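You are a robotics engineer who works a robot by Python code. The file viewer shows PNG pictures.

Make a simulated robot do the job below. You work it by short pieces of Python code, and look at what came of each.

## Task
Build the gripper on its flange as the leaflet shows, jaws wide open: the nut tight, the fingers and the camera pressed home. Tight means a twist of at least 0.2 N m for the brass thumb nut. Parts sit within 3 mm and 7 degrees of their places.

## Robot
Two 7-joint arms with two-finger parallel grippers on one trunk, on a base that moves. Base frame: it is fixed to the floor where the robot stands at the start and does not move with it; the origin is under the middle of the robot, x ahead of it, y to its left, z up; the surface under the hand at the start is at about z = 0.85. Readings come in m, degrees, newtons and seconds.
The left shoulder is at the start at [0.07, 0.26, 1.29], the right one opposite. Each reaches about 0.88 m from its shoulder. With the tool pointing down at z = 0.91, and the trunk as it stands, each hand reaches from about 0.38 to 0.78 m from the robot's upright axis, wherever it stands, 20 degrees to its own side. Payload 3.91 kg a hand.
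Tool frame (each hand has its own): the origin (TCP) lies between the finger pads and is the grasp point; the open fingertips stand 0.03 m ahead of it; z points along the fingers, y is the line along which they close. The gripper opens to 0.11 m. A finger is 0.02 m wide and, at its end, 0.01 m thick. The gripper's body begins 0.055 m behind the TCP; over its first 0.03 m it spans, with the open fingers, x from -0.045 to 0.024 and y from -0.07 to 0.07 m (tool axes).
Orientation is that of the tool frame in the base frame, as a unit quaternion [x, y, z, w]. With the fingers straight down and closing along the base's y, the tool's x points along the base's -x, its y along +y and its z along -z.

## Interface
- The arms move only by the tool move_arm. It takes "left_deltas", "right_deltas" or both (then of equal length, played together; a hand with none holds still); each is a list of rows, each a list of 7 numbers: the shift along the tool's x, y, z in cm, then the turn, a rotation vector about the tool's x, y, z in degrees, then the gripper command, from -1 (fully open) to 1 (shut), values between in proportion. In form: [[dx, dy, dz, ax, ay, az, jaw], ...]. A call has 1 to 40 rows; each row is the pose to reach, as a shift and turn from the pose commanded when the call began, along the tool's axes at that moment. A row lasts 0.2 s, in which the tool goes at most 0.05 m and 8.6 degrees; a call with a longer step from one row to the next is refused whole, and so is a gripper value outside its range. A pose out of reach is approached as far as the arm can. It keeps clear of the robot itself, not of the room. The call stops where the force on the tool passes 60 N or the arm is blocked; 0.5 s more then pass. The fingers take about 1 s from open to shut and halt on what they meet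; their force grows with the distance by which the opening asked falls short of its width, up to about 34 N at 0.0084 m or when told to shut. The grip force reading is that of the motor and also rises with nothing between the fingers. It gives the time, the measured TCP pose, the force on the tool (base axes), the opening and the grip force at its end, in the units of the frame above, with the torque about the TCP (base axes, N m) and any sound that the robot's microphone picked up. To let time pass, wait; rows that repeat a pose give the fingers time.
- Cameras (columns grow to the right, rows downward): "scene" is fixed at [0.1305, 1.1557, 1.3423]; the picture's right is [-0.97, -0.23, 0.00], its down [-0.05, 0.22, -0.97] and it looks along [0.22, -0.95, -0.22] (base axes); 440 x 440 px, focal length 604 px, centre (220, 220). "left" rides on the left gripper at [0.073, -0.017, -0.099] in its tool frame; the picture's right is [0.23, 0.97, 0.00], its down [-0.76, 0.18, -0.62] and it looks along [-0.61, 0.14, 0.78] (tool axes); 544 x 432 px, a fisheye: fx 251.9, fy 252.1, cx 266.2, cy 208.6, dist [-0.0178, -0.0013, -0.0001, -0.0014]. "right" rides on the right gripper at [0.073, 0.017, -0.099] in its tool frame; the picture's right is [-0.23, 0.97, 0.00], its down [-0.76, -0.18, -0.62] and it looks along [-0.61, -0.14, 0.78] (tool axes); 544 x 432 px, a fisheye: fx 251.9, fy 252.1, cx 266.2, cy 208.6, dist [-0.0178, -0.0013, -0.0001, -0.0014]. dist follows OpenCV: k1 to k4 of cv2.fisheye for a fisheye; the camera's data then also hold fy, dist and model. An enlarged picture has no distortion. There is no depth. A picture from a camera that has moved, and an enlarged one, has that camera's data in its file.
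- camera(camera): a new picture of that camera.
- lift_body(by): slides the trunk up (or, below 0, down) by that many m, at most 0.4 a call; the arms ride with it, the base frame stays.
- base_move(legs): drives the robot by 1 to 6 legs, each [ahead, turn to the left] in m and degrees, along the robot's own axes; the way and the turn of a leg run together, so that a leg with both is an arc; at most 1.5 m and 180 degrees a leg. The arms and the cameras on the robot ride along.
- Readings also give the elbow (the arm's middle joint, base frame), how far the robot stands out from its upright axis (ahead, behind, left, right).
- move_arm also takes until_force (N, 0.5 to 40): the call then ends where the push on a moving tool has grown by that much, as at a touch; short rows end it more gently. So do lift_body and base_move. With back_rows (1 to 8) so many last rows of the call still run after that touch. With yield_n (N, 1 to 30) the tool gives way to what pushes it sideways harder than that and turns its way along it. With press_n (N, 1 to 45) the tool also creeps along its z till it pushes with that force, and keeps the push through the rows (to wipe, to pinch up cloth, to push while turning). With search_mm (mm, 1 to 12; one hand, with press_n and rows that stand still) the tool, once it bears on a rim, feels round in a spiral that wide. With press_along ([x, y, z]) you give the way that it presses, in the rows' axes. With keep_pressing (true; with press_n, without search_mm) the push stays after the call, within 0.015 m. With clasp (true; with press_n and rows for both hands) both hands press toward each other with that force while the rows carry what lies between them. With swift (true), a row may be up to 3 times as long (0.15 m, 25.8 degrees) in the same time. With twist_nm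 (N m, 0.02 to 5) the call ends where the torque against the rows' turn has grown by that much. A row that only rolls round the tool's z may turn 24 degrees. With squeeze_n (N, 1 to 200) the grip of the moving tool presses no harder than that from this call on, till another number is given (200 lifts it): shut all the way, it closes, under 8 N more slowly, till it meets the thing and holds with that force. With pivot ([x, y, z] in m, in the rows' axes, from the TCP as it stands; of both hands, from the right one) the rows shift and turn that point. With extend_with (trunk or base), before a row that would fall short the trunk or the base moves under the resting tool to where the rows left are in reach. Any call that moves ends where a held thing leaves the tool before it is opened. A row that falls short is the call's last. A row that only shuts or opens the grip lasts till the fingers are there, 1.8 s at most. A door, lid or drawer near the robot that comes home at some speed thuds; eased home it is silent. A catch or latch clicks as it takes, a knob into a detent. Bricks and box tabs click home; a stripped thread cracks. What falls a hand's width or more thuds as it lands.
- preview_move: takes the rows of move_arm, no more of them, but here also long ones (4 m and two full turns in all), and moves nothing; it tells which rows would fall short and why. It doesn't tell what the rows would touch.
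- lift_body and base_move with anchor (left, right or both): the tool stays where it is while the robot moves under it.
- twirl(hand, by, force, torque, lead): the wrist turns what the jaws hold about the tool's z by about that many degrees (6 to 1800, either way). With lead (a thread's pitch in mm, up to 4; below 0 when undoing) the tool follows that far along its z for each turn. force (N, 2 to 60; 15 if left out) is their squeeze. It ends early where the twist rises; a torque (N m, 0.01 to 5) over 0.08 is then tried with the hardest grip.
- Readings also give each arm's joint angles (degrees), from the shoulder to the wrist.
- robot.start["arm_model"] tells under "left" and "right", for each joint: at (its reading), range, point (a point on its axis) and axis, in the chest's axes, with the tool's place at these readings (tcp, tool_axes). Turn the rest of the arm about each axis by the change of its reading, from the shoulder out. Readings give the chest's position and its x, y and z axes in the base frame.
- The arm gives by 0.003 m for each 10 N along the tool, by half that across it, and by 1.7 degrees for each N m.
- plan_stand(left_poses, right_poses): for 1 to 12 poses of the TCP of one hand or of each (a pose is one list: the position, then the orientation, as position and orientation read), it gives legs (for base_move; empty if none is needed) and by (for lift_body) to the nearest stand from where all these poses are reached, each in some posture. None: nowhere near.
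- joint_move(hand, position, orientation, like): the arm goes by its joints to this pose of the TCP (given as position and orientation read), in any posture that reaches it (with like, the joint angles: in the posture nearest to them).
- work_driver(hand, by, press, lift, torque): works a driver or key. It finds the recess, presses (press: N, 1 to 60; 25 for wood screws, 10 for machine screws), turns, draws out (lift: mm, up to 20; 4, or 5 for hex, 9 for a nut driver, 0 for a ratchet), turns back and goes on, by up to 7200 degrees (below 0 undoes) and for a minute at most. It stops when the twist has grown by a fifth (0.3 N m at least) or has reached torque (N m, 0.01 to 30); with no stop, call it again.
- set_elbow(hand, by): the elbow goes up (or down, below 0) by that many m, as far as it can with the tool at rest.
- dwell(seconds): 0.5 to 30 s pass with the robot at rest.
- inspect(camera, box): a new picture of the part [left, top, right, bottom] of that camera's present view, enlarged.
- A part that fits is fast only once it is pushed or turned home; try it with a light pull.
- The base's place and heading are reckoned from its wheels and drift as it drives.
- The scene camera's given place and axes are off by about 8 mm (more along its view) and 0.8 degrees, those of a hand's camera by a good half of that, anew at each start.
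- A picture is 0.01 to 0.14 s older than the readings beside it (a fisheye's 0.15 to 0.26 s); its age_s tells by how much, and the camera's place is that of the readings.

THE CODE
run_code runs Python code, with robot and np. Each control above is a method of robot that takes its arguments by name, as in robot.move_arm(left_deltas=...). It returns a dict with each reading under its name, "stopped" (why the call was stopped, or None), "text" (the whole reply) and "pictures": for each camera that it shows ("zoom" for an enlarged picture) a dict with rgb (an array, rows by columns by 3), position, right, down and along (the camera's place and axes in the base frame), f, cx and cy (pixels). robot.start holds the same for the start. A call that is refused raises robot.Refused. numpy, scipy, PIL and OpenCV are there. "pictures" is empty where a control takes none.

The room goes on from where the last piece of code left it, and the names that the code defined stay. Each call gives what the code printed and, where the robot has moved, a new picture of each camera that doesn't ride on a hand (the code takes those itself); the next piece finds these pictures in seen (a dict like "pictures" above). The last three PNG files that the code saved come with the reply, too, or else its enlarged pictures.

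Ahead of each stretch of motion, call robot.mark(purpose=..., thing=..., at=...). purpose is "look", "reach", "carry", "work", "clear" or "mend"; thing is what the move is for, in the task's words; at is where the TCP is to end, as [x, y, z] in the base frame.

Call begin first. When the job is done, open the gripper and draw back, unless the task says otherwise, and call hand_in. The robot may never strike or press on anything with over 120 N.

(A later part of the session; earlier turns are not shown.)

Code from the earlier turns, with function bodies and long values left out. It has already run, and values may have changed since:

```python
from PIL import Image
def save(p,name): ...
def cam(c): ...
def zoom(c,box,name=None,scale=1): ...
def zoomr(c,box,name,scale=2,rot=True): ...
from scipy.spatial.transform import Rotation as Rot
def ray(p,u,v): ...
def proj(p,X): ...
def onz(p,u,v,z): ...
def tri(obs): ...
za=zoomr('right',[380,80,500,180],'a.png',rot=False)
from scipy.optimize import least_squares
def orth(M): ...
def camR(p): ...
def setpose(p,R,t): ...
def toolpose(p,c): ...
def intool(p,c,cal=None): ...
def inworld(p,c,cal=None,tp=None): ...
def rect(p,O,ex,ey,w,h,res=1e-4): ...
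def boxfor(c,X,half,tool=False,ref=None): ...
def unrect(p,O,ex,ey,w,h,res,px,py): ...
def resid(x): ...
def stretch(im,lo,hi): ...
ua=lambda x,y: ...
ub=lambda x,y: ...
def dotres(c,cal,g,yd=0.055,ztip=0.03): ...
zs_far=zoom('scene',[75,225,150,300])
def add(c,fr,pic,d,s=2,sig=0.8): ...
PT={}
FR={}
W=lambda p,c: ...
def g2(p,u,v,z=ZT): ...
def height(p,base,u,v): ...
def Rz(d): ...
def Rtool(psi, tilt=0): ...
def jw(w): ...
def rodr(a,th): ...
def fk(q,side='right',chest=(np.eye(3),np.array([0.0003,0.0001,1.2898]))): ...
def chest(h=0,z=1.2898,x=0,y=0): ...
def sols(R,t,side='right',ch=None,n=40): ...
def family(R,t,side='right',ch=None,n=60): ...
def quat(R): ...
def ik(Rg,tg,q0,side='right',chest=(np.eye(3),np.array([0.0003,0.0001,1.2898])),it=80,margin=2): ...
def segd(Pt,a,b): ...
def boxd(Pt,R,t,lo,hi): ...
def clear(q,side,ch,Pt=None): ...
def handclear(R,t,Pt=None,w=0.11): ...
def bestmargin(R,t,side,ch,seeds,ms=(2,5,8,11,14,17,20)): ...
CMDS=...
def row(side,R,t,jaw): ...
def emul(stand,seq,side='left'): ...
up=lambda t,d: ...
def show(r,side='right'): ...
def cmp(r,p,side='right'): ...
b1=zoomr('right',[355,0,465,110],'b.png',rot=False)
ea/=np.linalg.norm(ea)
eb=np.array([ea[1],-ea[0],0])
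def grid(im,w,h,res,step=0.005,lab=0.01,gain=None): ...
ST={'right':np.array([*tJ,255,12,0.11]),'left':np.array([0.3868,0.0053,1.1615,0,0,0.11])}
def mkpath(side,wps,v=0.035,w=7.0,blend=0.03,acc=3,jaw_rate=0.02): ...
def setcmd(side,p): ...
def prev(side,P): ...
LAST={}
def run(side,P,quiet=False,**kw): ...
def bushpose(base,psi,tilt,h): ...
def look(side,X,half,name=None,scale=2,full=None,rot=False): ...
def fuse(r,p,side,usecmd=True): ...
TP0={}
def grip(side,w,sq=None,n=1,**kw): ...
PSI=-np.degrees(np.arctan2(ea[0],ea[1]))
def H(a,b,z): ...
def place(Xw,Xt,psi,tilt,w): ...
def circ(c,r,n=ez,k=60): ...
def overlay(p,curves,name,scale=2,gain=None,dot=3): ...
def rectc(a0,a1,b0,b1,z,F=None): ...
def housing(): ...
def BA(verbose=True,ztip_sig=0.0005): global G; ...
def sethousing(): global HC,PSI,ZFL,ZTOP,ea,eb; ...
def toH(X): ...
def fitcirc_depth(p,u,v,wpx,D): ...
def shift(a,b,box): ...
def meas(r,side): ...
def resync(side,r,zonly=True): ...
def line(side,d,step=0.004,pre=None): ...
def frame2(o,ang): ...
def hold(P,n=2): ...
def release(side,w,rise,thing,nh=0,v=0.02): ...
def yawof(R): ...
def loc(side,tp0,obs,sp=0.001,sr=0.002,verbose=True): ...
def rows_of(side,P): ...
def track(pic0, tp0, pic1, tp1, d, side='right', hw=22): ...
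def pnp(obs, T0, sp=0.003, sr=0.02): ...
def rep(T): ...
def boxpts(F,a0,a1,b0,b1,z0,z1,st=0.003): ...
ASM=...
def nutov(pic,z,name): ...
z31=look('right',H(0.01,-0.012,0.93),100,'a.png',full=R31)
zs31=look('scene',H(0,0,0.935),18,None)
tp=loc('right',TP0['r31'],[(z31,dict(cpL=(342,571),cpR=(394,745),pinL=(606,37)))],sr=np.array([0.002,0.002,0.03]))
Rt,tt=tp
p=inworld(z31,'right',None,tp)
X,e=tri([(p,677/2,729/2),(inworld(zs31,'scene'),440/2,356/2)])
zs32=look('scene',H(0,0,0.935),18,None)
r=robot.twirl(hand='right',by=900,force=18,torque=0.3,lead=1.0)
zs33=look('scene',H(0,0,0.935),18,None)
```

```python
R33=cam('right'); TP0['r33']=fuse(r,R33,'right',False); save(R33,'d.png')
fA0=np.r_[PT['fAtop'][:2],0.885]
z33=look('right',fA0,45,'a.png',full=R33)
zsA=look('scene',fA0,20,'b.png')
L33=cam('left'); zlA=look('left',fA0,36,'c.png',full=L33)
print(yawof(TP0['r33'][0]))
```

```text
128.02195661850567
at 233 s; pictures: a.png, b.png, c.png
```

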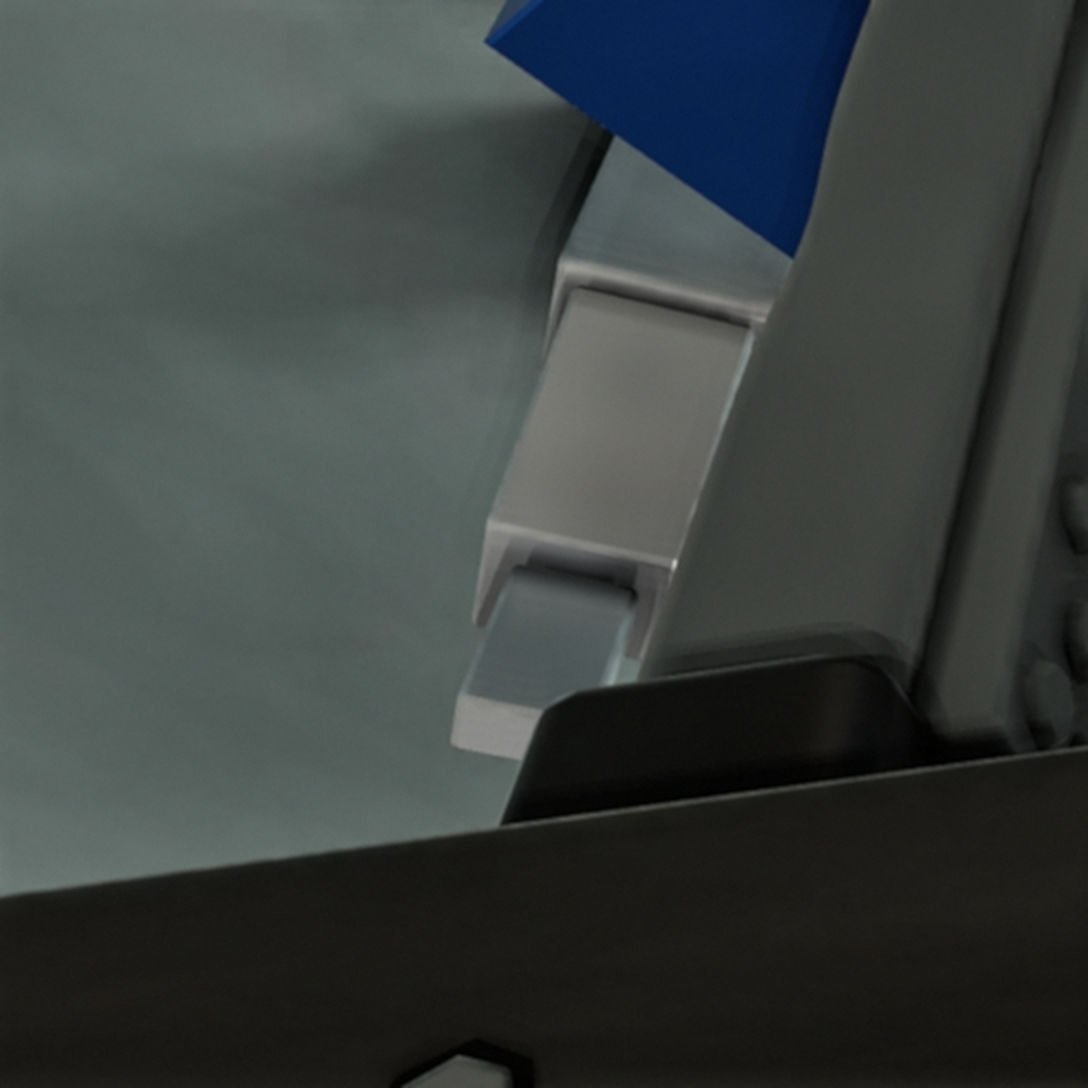

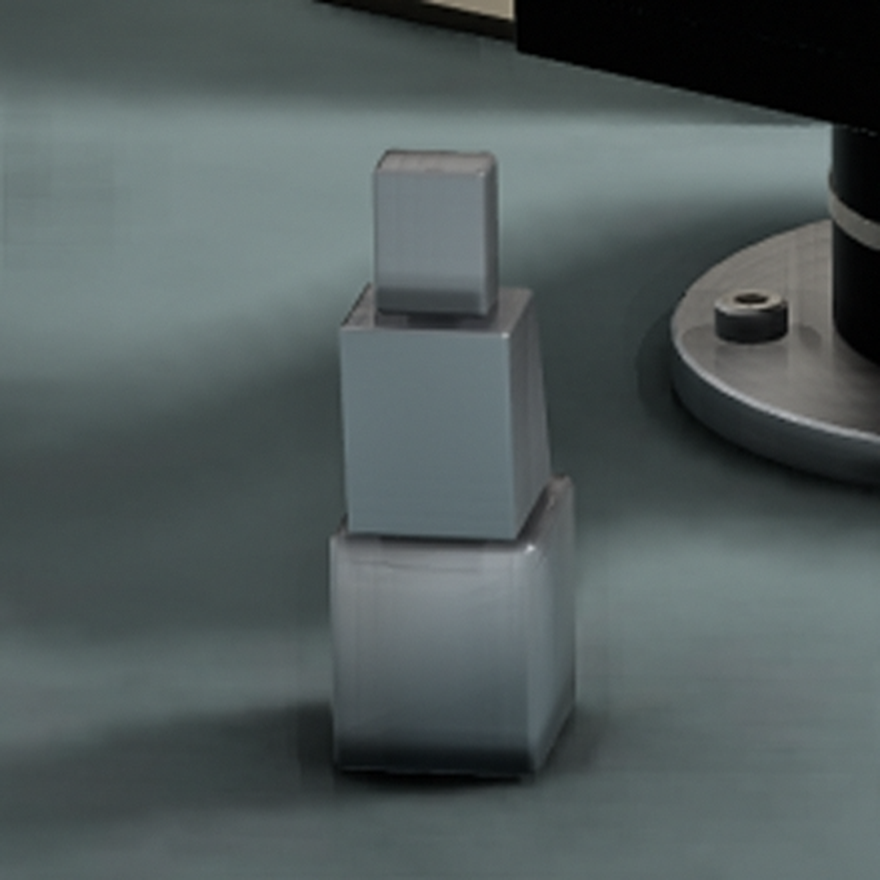

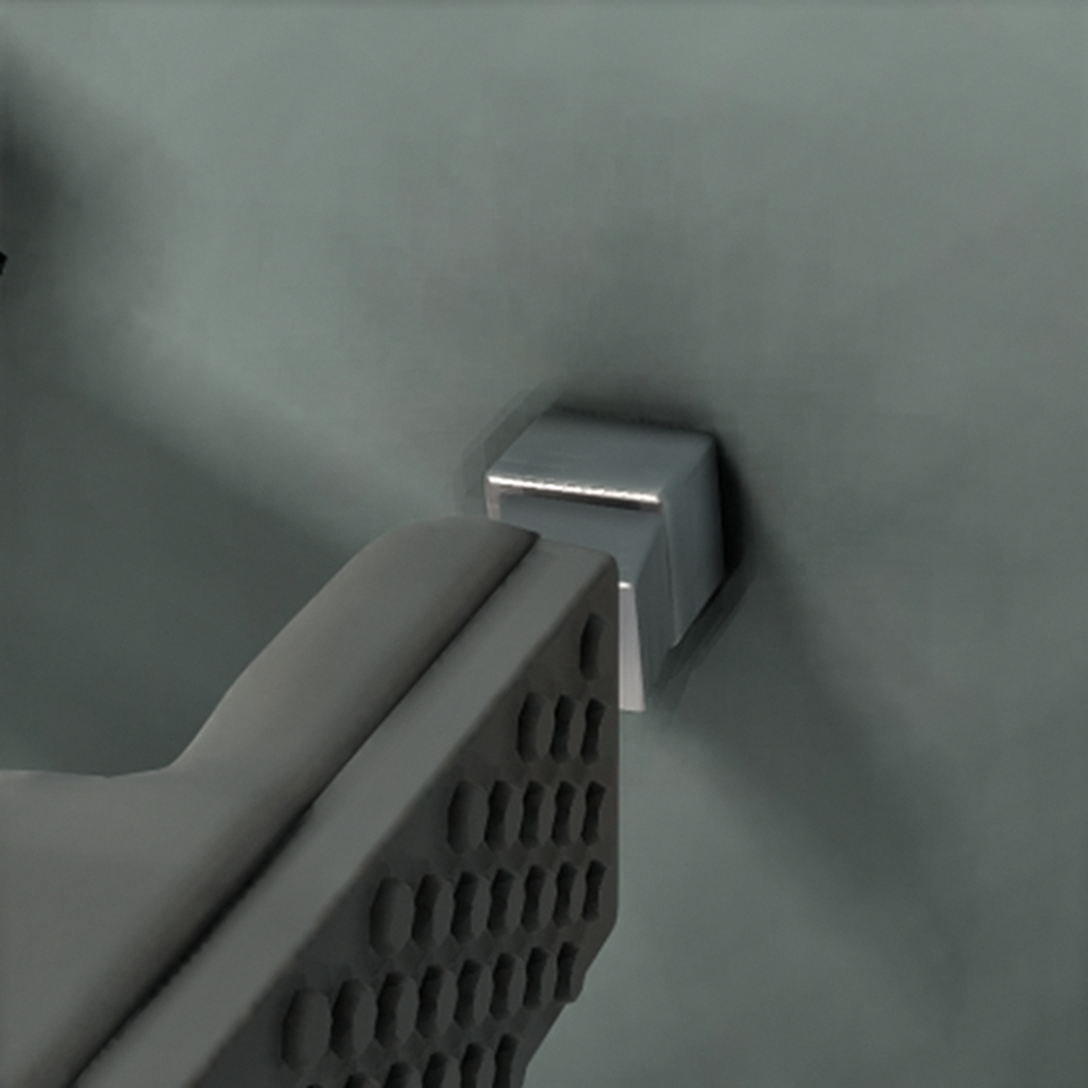

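```python
FK_=['L','W','h1','w2','x2a','x2b','x3a','x3b','h2','x4a','x4b','w4','h3']
F0=dict(L=.022,W=.02,h1=.025,w2=.017,x2a=-.01,x2b=.01,x3a=0,x3b=.013,h2=.049,x4a=.003,x4b=.01,w4=.012,h3=.065)
def fpt(m,n):
    k,sx,sy=n[0],n[1],{'+':1,'-':-1}[n[2]]; pl=sx=='+'
    if k=='0': return [m['L']/2*(1 if pl else -1),sy*m['W']/2,0]
    if k=='1': return [m['L']/2*(1 if pl else -1),sy*m['W']/2,m['h1']]
    if k=='2': return [m['x2b'] if pl else m['x2a'],sy*m['w2']/2,m['h1']]
    if k=='3': return [m['x3b'] if pl else m['x3a'],sy*m['w2']/2,m['h2']]
    if k=='4': return [m['x4b'] if pl else m['x4a'],sy*m['w4']/2,m['h3']]
ZT=0.8503
oA=[(inworld(zsA,'scene'),{'1+-':(331,536),'1++':(531,547),'1-+':(573,479),'0+-':(334,770),'0++':(535,776),'0-+':(577,707),'3+-':(341,328),'3++':(508,335),'3-+':(531,289),'2+-':(348,533),'2++':(516,540),'4+-':(374,168),'4++':(485,171),'4-+':(497,153),'4--':(385,150)}),
 (inworld(z33,'right',None,TP0['r33']),{'1--':(563,259),'2--':(572,288),'2-+':(753,327),'3--':(489,520),'3-+':(676,567),'3+-':(474,622),'4--':(457,696),'4+-':(451,745)}),
 (inworld(zlA,'left'),{'1-+':(487,479),'1++':(660,500),'1+-':(675,643),'0++':(712,435)}),
 (inworld(za,'right',None,FR['right0']),{'1-+':(565,668),'1++':(632,649),'3-+':(650,689),'3++':(697,673),'3--':(638,728),'4-+':(701,704),'4++':(725,696),'4+-':(716,723),'4--':(693,733)})]
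oB=[(inworld(zs_far,'scene'),{'1++':(205,327),'1-+':(303,332),'1--':(333,311),'0-+':(310,440),'0--':(338,420),'3++':(192,226),'3-+':(258,230),'3--':(276,211),'4++':(206,154),'4-+':(241,156),'4--':(257,146)}),
 (inworld(b1,'right',None,FR['r1']),{'1-+':(775,285),'1--':(742,392),'1++':(899,197),'0-+':(694,308),'0--':(668,405),'3-+':(932,223),'3--':(891,326),'3++':(1031,157),'4-+':(1029,204),'4--':(1001,274),'4++':(1085,167),'4+-':(1048,243)})]
def fres(x):
    m=dict(zip(FK_,x[:13])); r=[]; k=19
    for O,ps_ in((oA,x[13:16]),(oB,x[16:19])):
        for p,d in O:
            X=np.array([fpt(m,n) for n in d])@Rz(np.degrees(ps_[2])).T+[ps_[0],ps_[1],ZT]+x[k:k+3]
            r.append((proj(p,X)-np.array(list(d.values()))/2).ravel()/1.2); r.append(x[k:k+3]/0.0006); k+=3
    return np.concatenate(r)
s=least_squares(fres,np.r_[[F0[k] for k in FK_],0.502,-0.13,np.radians(88),0.812,-0.305,0,np.zeros(18)],x_scale=0.001,loss='soft_l1')
FM=dict(zip(FK_,s.x[:13])); print({k:round(v*1000,1) for k,v in FM.items()},np.std(s.fun)); fA=s.x[13:16].copy(); fB=s.x[16:19].copy(); fA[2]=np.degrees(fA[2]); fB[2]=np.degrees(fB[2]); print(fA,fB,s.x[19:]*1000)
```

```text
{'L': np.float64(22.7), 'W': np.float64(21.1), 'h1': np.float64(25.2), 'w2': np.float64(17.4), 'x2a': np.float64(-8.5), 'x2b': np.float64(9.6), 'x3a': np.float64(-0.8), 'x3b': np.float64(14.3), 'h2': np.float64(49.3), 'x4a': np.float64(3.1), 'x4b': np.float64(10.5), 'w4': np.float64(11.4), 'h3': np.float64(65.5)} 0.8786386543065688
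[ 0.5027 -0.1313 95.3332] [ 0.8162 -0.3104  6.317 ] [-0.1188  0.1108 -0.1787 -0.3301 -0.8491 -0.4434  0.1077  1.2947 -0.1991  0.346  -0.1698 -0.015   0.0046  0.0772 -0.1605 -0.0046 -0.0772 -0.3596]
at 233 s; pictures: none, as the robot has not moved
```

```python
Rt,tt=TP0['r33']; print(np.degrees(Rot.from_matrix(Rt@Rtool(128).T).as_rotvec()),tt)
setcmd('right',np.r_[tt-[0.0008,0,0],128.0,0,0.038])
CMDS['right']['R']=Rot.from_rotvec(np.radians([-0.2,0.3,0])).as_matrix()@Rt
s=ST['right'].copy(); s1=s.copy(); s1[2]+=0.04
robot.mark(purpose='clear',thing='brass thumb nut',at=[float(x) for x in s1[:3]])
r=run('right',mkpath('right',[s1],v=0.02,acc=2),quiet=True)
hv=np.r_[fA[:2],0.955,fA[2],0,0.042]
P=hold(mkpath('right',[np.r_[hv[:2]+0.1*(s[:2]-hv[:2]),1.005,hv[3]+3,0,0.042],hv],blend=[0.035],v=0.03),3)
print(len(P),prev('right',P),min(handclear(Rtool(p[3],p[4]),p[:3],ASM,w=p[5]) for p in P))
robot.mark(purpose='reach',thing='finger',at=[float(hv[0]),float(hv[1]),0.89])
r=run('right',P)
R34=cam('right'); cmp(r,R34); TP0['r34']=fuse(r,R34,'right',False); save(R34,'c.png')
z34=look('right',np.r_[fA[:2],0.888],55,None,full=R34)
def fcurves(R,t,m=None):
    m=m or FM; T=lambda L:np.array([fpt(m,n) for n in L])@R.T+t
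    C=[(T([k+'++',k+'+-',k+'--',k+'-+',k+'++']),'cyan') for k in '01234']
    return C
overlay(inworld(z34,'right',None,TP0['r34']),fcurves(Rz(fA[2]),np.r_[fA[:2],ZT]),'a.png')
```

```text
[-1.1278 -0.044   0.0167] [ 0.4638 -0.2687  0.9574]
11 every row is in reach 0.020014383224519566
stopped: None | clock 236.1
  position [0.5044, -0.1303, 0.9554];  orientation [0.74, -0.673, 0.001, -0.002];  contact_force [0.3, -0.9, 0.0];  ft_torque [0.01, -0.01, 0.01];  gripper_width 0.0425;  finger_force 0.1;  joint angles [81.5, 18.4, -96.1, 94.6, -81.8, -8.8, 70.5];
  chest [0.0005, -0.0013, 1.3165]
  extra {'left_mean force': [-0.13, -0.16, -0.21], 'right_mean force': [0.12, 0.0, -0.18], "right joints allow a turn about the tool's z of": [100.0, -260.0]}
read dt mm [1.69 0.99 0.4 ] dR deg [ 0.09 -0.24  0.1 ]
pic dt mm [ 1.04  0.1  -0.13] dR deg [ 0.11 -0.17  0.24]
fk dt mm [ 1.2  -0.39 -0.04] dR deg [ 0.06 -0.08  0.16]
at 236 s; pictures: scene, c.png, a.png
```

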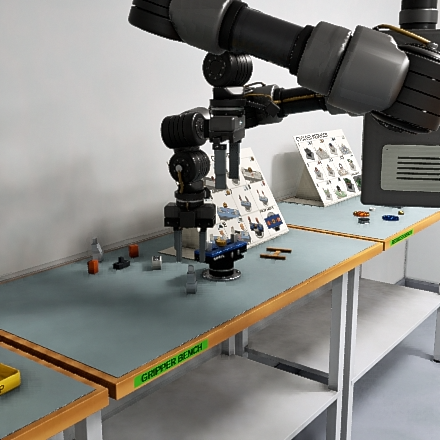

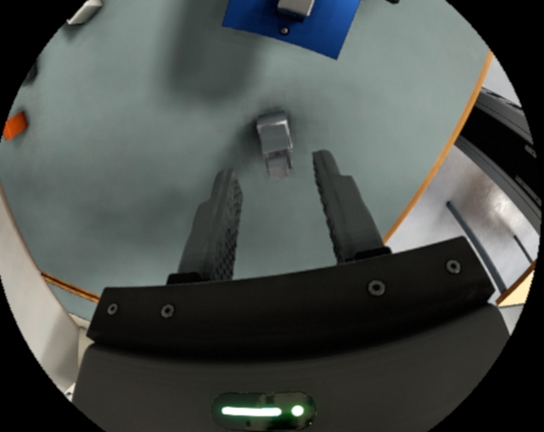

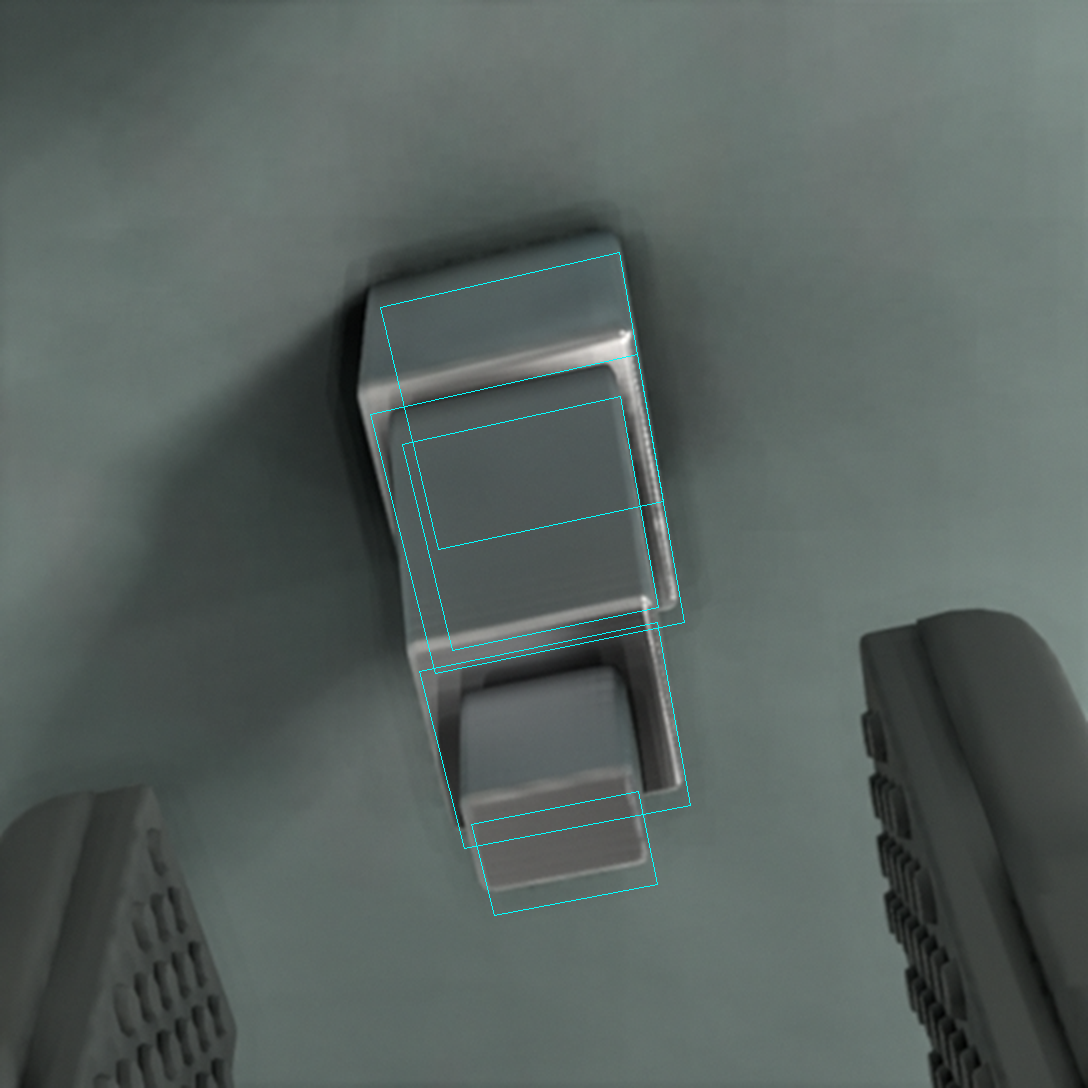

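```python
d34={'0--':(371,286),'0-+':(617,230),'1--':(358,390),'1-+':(630,331),'1++':(679,606),'3--':(409,648),'3-+':(649,596),'3++':(683,787),'4--':(463,800),'4-+':(631,768),'4++':(648,862),'4+-':(484,894)}
oA.append((inworld(z34,'right',None,TP0['r34']),d34))
s=least_squares(fres,np.r_[[FM[k] for k in FK_],fA[:2],np.radians(fA[2]),fB[:2],np.radians(fB[2]),np.zeros(21)],x_scale=0.001,loss='soft_l1')
FM=dict(zip(FK_,s.x[:13])); print({k:round(v*1000,1) for k,v in FM.items()},np.std(s.fun)); fA=s.x[13:16].copy(); fB=s.x[16:19].copy(); fA[2]=np.degrees(fA[2]); fB[2]=np.degrees(fB[2]); print(fA,fB,s.x[19:]*1000)
off=s.x[19+12:19+15]; Rt,tt=TP0['r34']; tgt=np.r_[fA[:2],ZT]+off
g=ST['right'].copy(); g[:2]+=tgt[:2]-(tt+Rt@[0,0,0.0])[:2]; g[2]+=tgt[2]+0.040-tt[2]; g[3]+=fA[2]-yawof(Rt); g[5]=0.034
print(g-ST['right'])
g1=g.copy(); g1[2]=ST['right'][2]-0.012; g1[5]=0.04
r=run('right',mkpath('right',[g1,g],v=0.016,acc=2,blend=0.005),quiet=True)
r=grip('right',0.0,200,n=2)
R35=cam('right'); cmp(r,R35); TP0['r35']=fuse(r,R35,'right',False)
z35=look('right',np.r_[fA[:2],0.888],75,'a.png',full=R35)
```

```text
{'L': np.float64(22.9), 'W': np.float64(21.2), 'h1': np.float64(25.2), 'w2': np.float64(17.4), 'x2a': np.float64(-8.5), 'x2b': np.float64(9.6), 'x3a': np.float64(-1.0), 'x3b': np.float64(14.4), 'h2': np.float64(49.3), 'x4a': np.float64(3.0), 'x4b': np.float64(10.5), 'w4': np.float64(11.4), 'h3': np.float64(65.5)} 0.8675748889669239
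[ 0.5028 -0.1319 95.2114] [ 0.8163 -0.3104  6.3782] [-0.0883  0.159  -0.3692 -0.4648 -0.4041 -0.2633  0.0791  1.8504 -0.2561  0.1085  0.1512  0.2114  0.3018 -1.1915  0.051  -0.0098  0.068  -0.1628  0.0098 -0.068  -0.4033]
[-0.0009 -0.0019 -0.0647 -0.289   0.     -0.008 ]
stopped: None | clock 238.8
  position [0.5031, -0.1319, 0.8905];  orientation [0.737, -0.676, 0.001, -0.003];  contact_force [-1.0, -0.6, 0.7];  ft_torque [-0.01, 0.05, -0.01];  gripper_width 0.021;  finger_force 34.4;  joint angles [79.7, 16.3, -107.7, 89.4, -69.1, -9.9, 67.8];
  chest [0.001, 0.0009, 1.3185]
  extra {'left_mean force': [-0.06, 0.32, -0.15], 'right_mean force': [-0.27, 0.06, 0.26], "right joints allow a turn about the tool's z of": [110.0, -250.0]}
read dt mm [1.27 1.29 0.21] dR deg [ 0.18 -0.32 -0.1 ]
pic dt mm [1.13 0.39 0.26] dR deg [ 0.15 -0.28  0.06]
fk dt mm [1.38 3.05 0.03] dR deg [ 0.09 -0.28  0.  ]
at 239 s; pictures: scene, a.png
```

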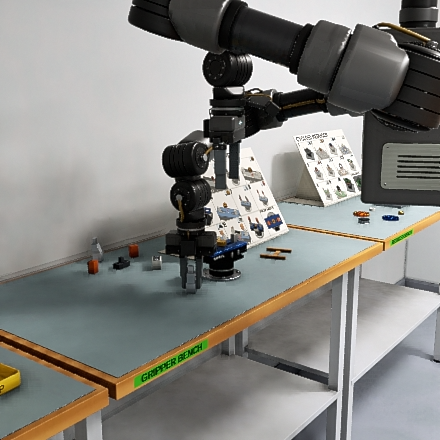

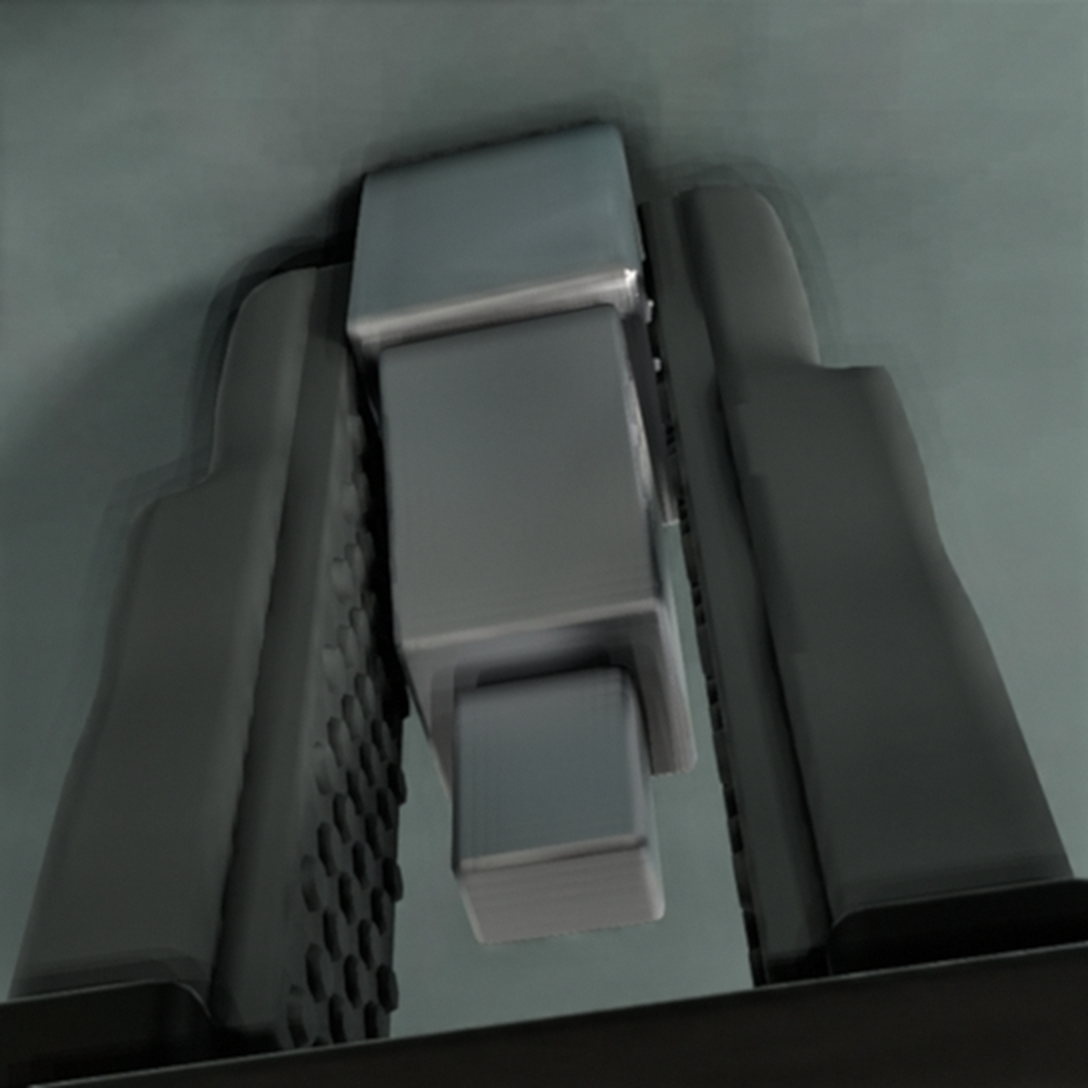

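```python
ptsA={'0--':(364,177), '0-+':(615,122), '1--':(347,325), '1-+':(637,270), '3--':(402,650), '3-+':(660,600), '3++':(697,768), '4--':(456,867), '4-+':(645,840), '4++':(665,917), '4+-':(480,944)}
RfA0=np.array([[-1,0,0],[0,1,0],[0,0,-1.]])
TA=pnp([(intool(z35,'right'),[(fpt(FM,n),uv) for n,uv in ptsA.items()])],(RfA0,np.array([0,0,0.040])),sp=0.004,sr=0.05)
print(np.round(TA[1]*1000,2), np.round(np.degrees(Rot.from_matrix(TA[0]@RfA0.T).as_rotvec()),2))
R,t=TP0['r35']; print('world',t+R@TA[1], R@TA[0])
overlay(intool(z35,'right'),fcurves(*TA),'o.png')
```

```text
pnp res [ 1.1 -0.9 -1.  -0.   1.1  1.8 -0.5  0.1 -1.8 -2.1  0.8  0.6 -0.7 -0.8 -0.6 -0.   0.3 -1.   0.1  1.4  1.3  1. ] sd [0.14 0.12 0.25 2.49 3.97 5.1 ]
[ 0.38  0.01 40.92] [-0.12 -0.04 -0.15]
world [ 0.5034 -0.1315  0.8495] [[-0.0904 -0.9959 -0.003 ]
 [ 0.9959 -0.0904 -0.003 ]
 [ 0.0027 -0.0033  1.    ]]
at 239 s; pictures: o.png
```

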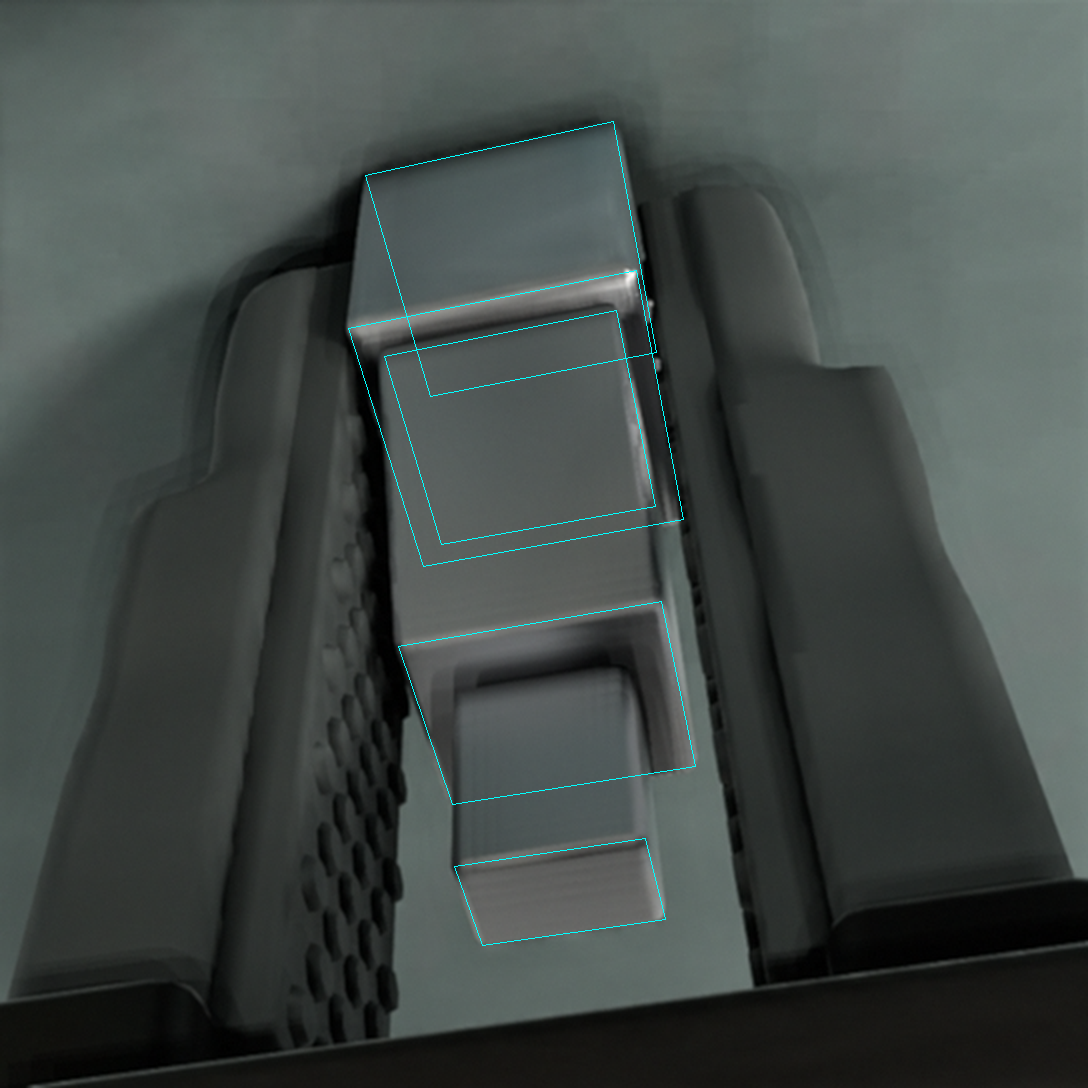

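```python
s=cam('scene'); Image.fromarray(s['rgb']).resize((880,880),Image.LANCZOS).save('s.png')
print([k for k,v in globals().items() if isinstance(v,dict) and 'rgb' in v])
print(PT.keys())
print({k:np.round(toH(v)*1000,1) for k,v in PT.items()})
XA=TA[1].copy()
tgt=place(H(-0.0522,0,0.953),XA,PSI+90,0,0.0); print(tgt)
wps=[np.r_[ST['right'][:2],0.995,90,0,0],np.r_[tgt[:2],1.015,tgt[3:]],tgt]
P=mkpath('right',wps); print(len(P)); print(prev('right',P))
```

```text
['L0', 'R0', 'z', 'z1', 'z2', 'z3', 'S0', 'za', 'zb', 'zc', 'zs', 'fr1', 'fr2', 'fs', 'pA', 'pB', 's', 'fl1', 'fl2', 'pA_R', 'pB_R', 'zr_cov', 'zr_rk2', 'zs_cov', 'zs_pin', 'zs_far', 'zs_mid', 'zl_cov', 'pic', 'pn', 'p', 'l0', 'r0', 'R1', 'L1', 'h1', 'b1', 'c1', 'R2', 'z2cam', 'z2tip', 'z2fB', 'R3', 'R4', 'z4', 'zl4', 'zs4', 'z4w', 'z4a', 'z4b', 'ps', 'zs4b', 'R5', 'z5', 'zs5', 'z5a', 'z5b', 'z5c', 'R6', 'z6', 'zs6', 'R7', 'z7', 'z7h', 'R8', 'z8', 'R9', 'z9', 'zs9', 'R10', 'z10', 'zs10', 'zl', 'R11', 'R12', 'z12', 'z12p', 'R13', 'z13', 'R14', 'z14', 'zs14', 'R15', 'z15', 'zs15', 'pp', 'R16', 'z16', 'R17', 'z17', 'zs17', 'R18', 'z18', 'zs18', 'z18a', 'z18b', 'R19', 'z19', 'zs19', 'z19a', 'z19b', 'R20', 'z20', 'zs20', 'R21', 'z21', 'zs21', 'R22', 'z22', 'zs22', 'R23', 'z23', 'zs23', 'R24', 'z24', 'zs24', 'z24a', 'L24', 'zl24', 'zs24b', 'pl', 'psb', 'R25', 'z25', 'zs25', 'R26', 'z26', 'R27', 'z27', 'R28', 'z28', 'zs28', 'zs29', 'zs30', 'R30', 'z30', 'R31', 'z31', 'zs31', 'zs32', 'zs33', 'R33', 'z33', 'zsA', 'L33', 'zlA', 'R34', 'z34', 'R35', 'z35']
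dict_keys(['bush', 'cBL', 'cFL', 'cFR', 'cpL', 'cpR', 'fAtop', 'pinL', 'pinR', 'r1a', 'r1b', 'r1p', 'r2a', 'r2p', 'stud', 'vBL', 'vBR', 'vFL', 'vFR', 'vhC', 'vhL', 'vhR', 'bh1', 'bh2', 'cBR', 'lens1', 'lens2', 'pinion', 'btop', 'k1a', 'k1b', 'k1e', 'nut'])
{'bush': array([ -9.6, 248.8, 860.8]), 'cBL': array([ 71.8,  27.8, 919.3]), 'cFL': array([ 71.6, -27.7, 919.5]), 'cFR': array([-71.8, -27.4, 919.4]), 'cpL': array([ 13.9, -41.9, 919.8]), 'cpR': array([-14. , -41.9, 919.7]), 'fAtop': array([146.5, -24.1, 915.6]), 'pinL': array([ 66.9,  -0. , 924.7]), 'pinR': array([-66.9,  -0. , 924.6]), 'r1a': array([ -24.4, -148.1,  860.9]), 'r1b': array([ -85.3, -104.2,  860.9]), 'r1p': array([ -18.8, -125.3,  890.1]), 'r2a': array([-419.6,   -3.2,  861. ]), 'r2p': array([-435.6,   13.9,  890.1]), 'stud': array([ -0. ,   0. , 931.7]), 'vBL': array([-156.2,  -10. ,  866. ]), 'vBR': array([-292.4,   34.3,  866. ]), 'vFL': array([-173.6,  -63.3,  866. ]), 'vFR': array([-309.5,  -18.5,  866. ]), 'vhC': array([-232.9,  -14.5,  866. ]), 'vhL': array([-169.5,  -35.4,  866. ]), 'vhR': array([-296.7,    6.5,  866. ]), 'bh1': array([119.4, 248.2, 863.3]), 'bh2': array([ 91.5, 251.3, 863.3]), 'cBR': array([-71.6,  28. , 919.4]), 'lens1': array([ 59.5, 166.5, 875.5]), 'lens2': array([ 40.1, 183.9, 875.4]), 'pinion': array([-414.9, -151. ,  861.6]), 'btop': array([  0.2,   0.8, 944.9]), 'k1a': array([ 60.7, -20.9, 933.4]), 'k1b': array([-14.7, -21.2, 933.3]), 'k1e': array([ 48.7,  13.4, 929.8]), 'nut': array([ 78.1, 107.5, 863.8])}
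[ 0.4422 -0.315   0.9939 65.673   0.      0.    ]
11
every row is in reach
at 239 s; pictures: scene, s.png
```

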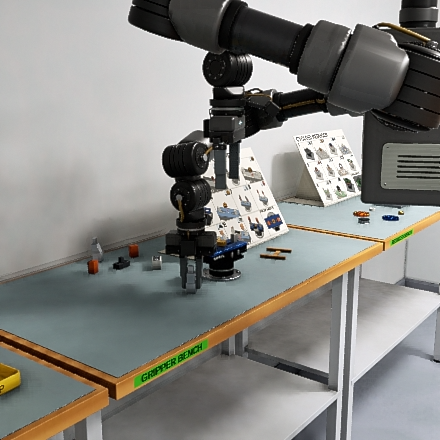

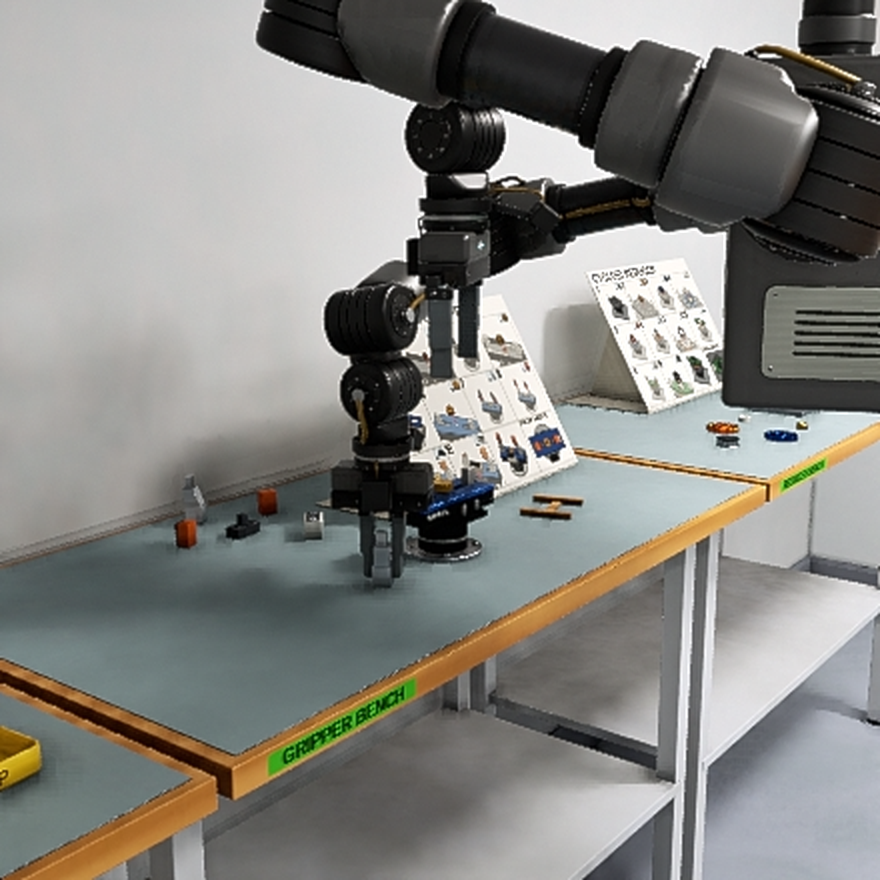

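```python
s0=ST['right'].copy()
wps=[np.r_[s0[:2],1.012,88,0,0],np.r_[tgt[:2],1.008,tgt[3:]],tgt]
P=mkpath('right',wps,v=0.03,blend=[0.05,0.012]); 
for p_ in P: print(np.round(toH(p_[:3])*1000-[0,0,41]),round(p_[3]),round(handclear(Rtool(p_[3]),p_[:3],None,0.021),3))
okk=all((toH(p_[:3])[2]-0.041>0.9575) or toH(p_[:3])[0]>0.095 or toH(p_[:3])[0]<-0.045 for p_ in P)
print(okk)
if okk:
    robot.mark(purpose='carry',thing='finger',at=[float(x) for x in H(-0.0522,0,0.9665)])
    r=run('right',hold(P,3))
    R36=cam('right'); cmp(r,R36); TP0['r36']=fuse(r,R36,'right',False)
    z36=look('right',H(-0.0522,0,0.948),75,'a.png',full=R36)
    zs36=look('scene',H(-0.0522,0,0.948),37,'b.png')
    Image.fromarray(R36['rgb']).resize((1088,864),Image.LANCZOS).save('c.png')
```

```text
[138. -21. 859.] 94 0.153
[138. -21. 878.] 93 0.159
[138. -21. 906.] 92 0.168
[137. -20. 935.] 90 0.178
[125. -19. 959.] 87 0.18
[ 99. -16. 970.] 83 0.172
[ 71. -13. 970.] 80 0.164
[ 42. -10. 969.] 77 0.153
[ 14.  -7. 968.] 73 0.132
[-14.  -4. 968.] 70 0.116
[-38.  -1. 967.] 67 0.106
[-52.   0. 961.] 66 0.1
[-52.   0. 953.] 66 0.096
True
stopped: None | clock 242.1
  position [0.4442, -0.3135, 0.993];  orientation [-0.544, 0.839, 0.001, 0.003];  contact_force [0.1, -0.4, 0.0];  ft_torque [0.03, 0.01, 0.01];  gripper_width 0.021;  finger_force 33.6;  joint angles [98.5, 45.9, -116.7, 118.6, -68.9, -4.6, 94.5];
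  chest [0.0002, -0.0005, 1.3184]
  extra {'left_mean force': [-0.09, -0.27, 0.04], 'right_mean force': [0.04, -0.17, -0.59], "right joints allow a turn about the tool's z of": [80.0, -270.0]}
read dt mm [ 2.    1.53 -0.92] dR deg [ 0.28 -0.23  0.24]
pic dt mm [ 0.18  1.21 -0.07] dR deg [ 0.24 -0.25  0.26]
fk dt mm [0.71 0.65 0.32] dR deg [ 0.09 -0.24  0.31]
at 242 s; pictures: scene, a.png, b.png, c.png
```

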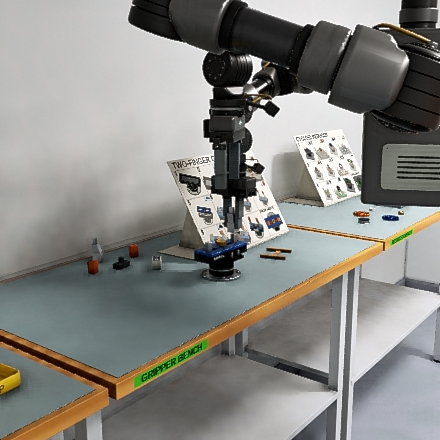

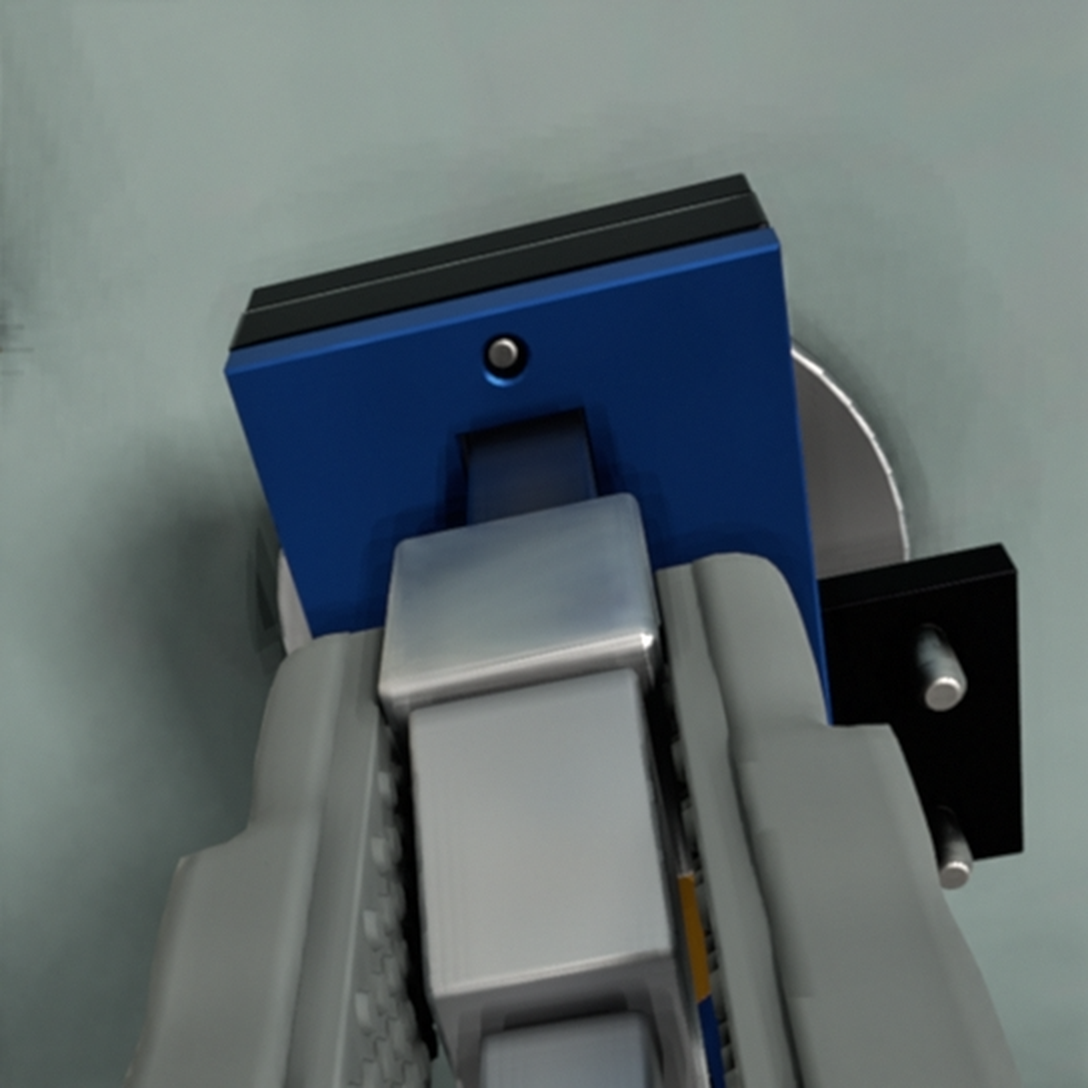

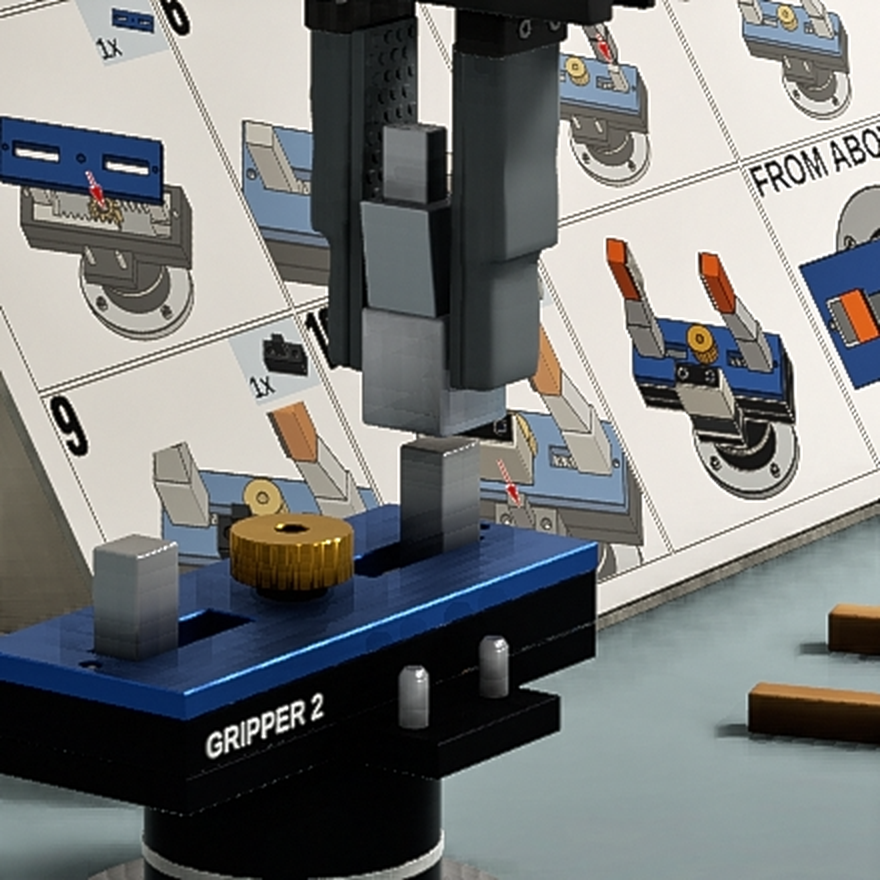

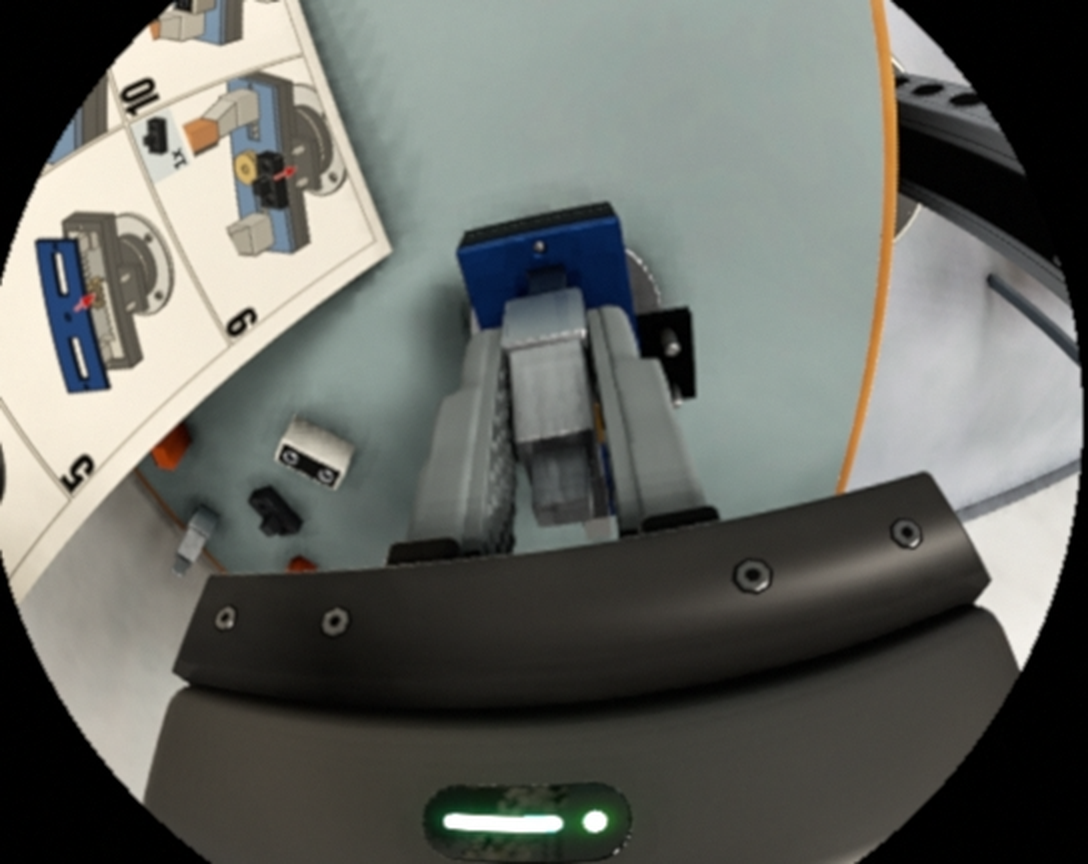

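```python
tp=loc('right',TP0['r36'],[(z36,{'pinR':(503,351),'cpR':(943,692),'cpL':(954,874)})])
Tf=(tp[0]@TA[0],tp[1]+tp[0]@TA[1]); print(np.round(toH(Tf[1])*1000,2), np.degrees(np.arctan2(Tf[0][1,0],Tf[0][0,0]))-(PSI+90), Tf[0][:,2]@np.array([ea,eb]).T)
def post(a,b=0): 
    c=[(-1,-1),(1,-1),(1,1),(-1,1),(-1,-1)]
    C=[(np.array([H(a+i*0.0069,b+j*0.00595,z) for i,j in c]),'red') for z in (0.9255,0.9482)]
    return C
pw=inworld(z36,'right',None,tp)
overlay(pw,fcurves(*Tf)+post(-0.0522)+[(PT[n][None],'yellow') for n in ['pinR','cpR','cpL']],'a.png')
overlay(inworld(zs36,'scene'),fcurves(*Tf)+post(-0.0522)+post(0.0527)+[(PT[n][None],'yellow') for n in ['pinR','cpR','cpL']],'b.png')
```

```text
loc corr [ 0.    0.41 -0.25  0.15 -0.06 -0.91] res [ 0.5 -0.2 -0.1  0.  -0.4  0.2]
[-50.31   0.37 952.65] 0.37108373857502386 [-0.0058 -0.0003]
at 242 s; pictures: a.png, b.png
```

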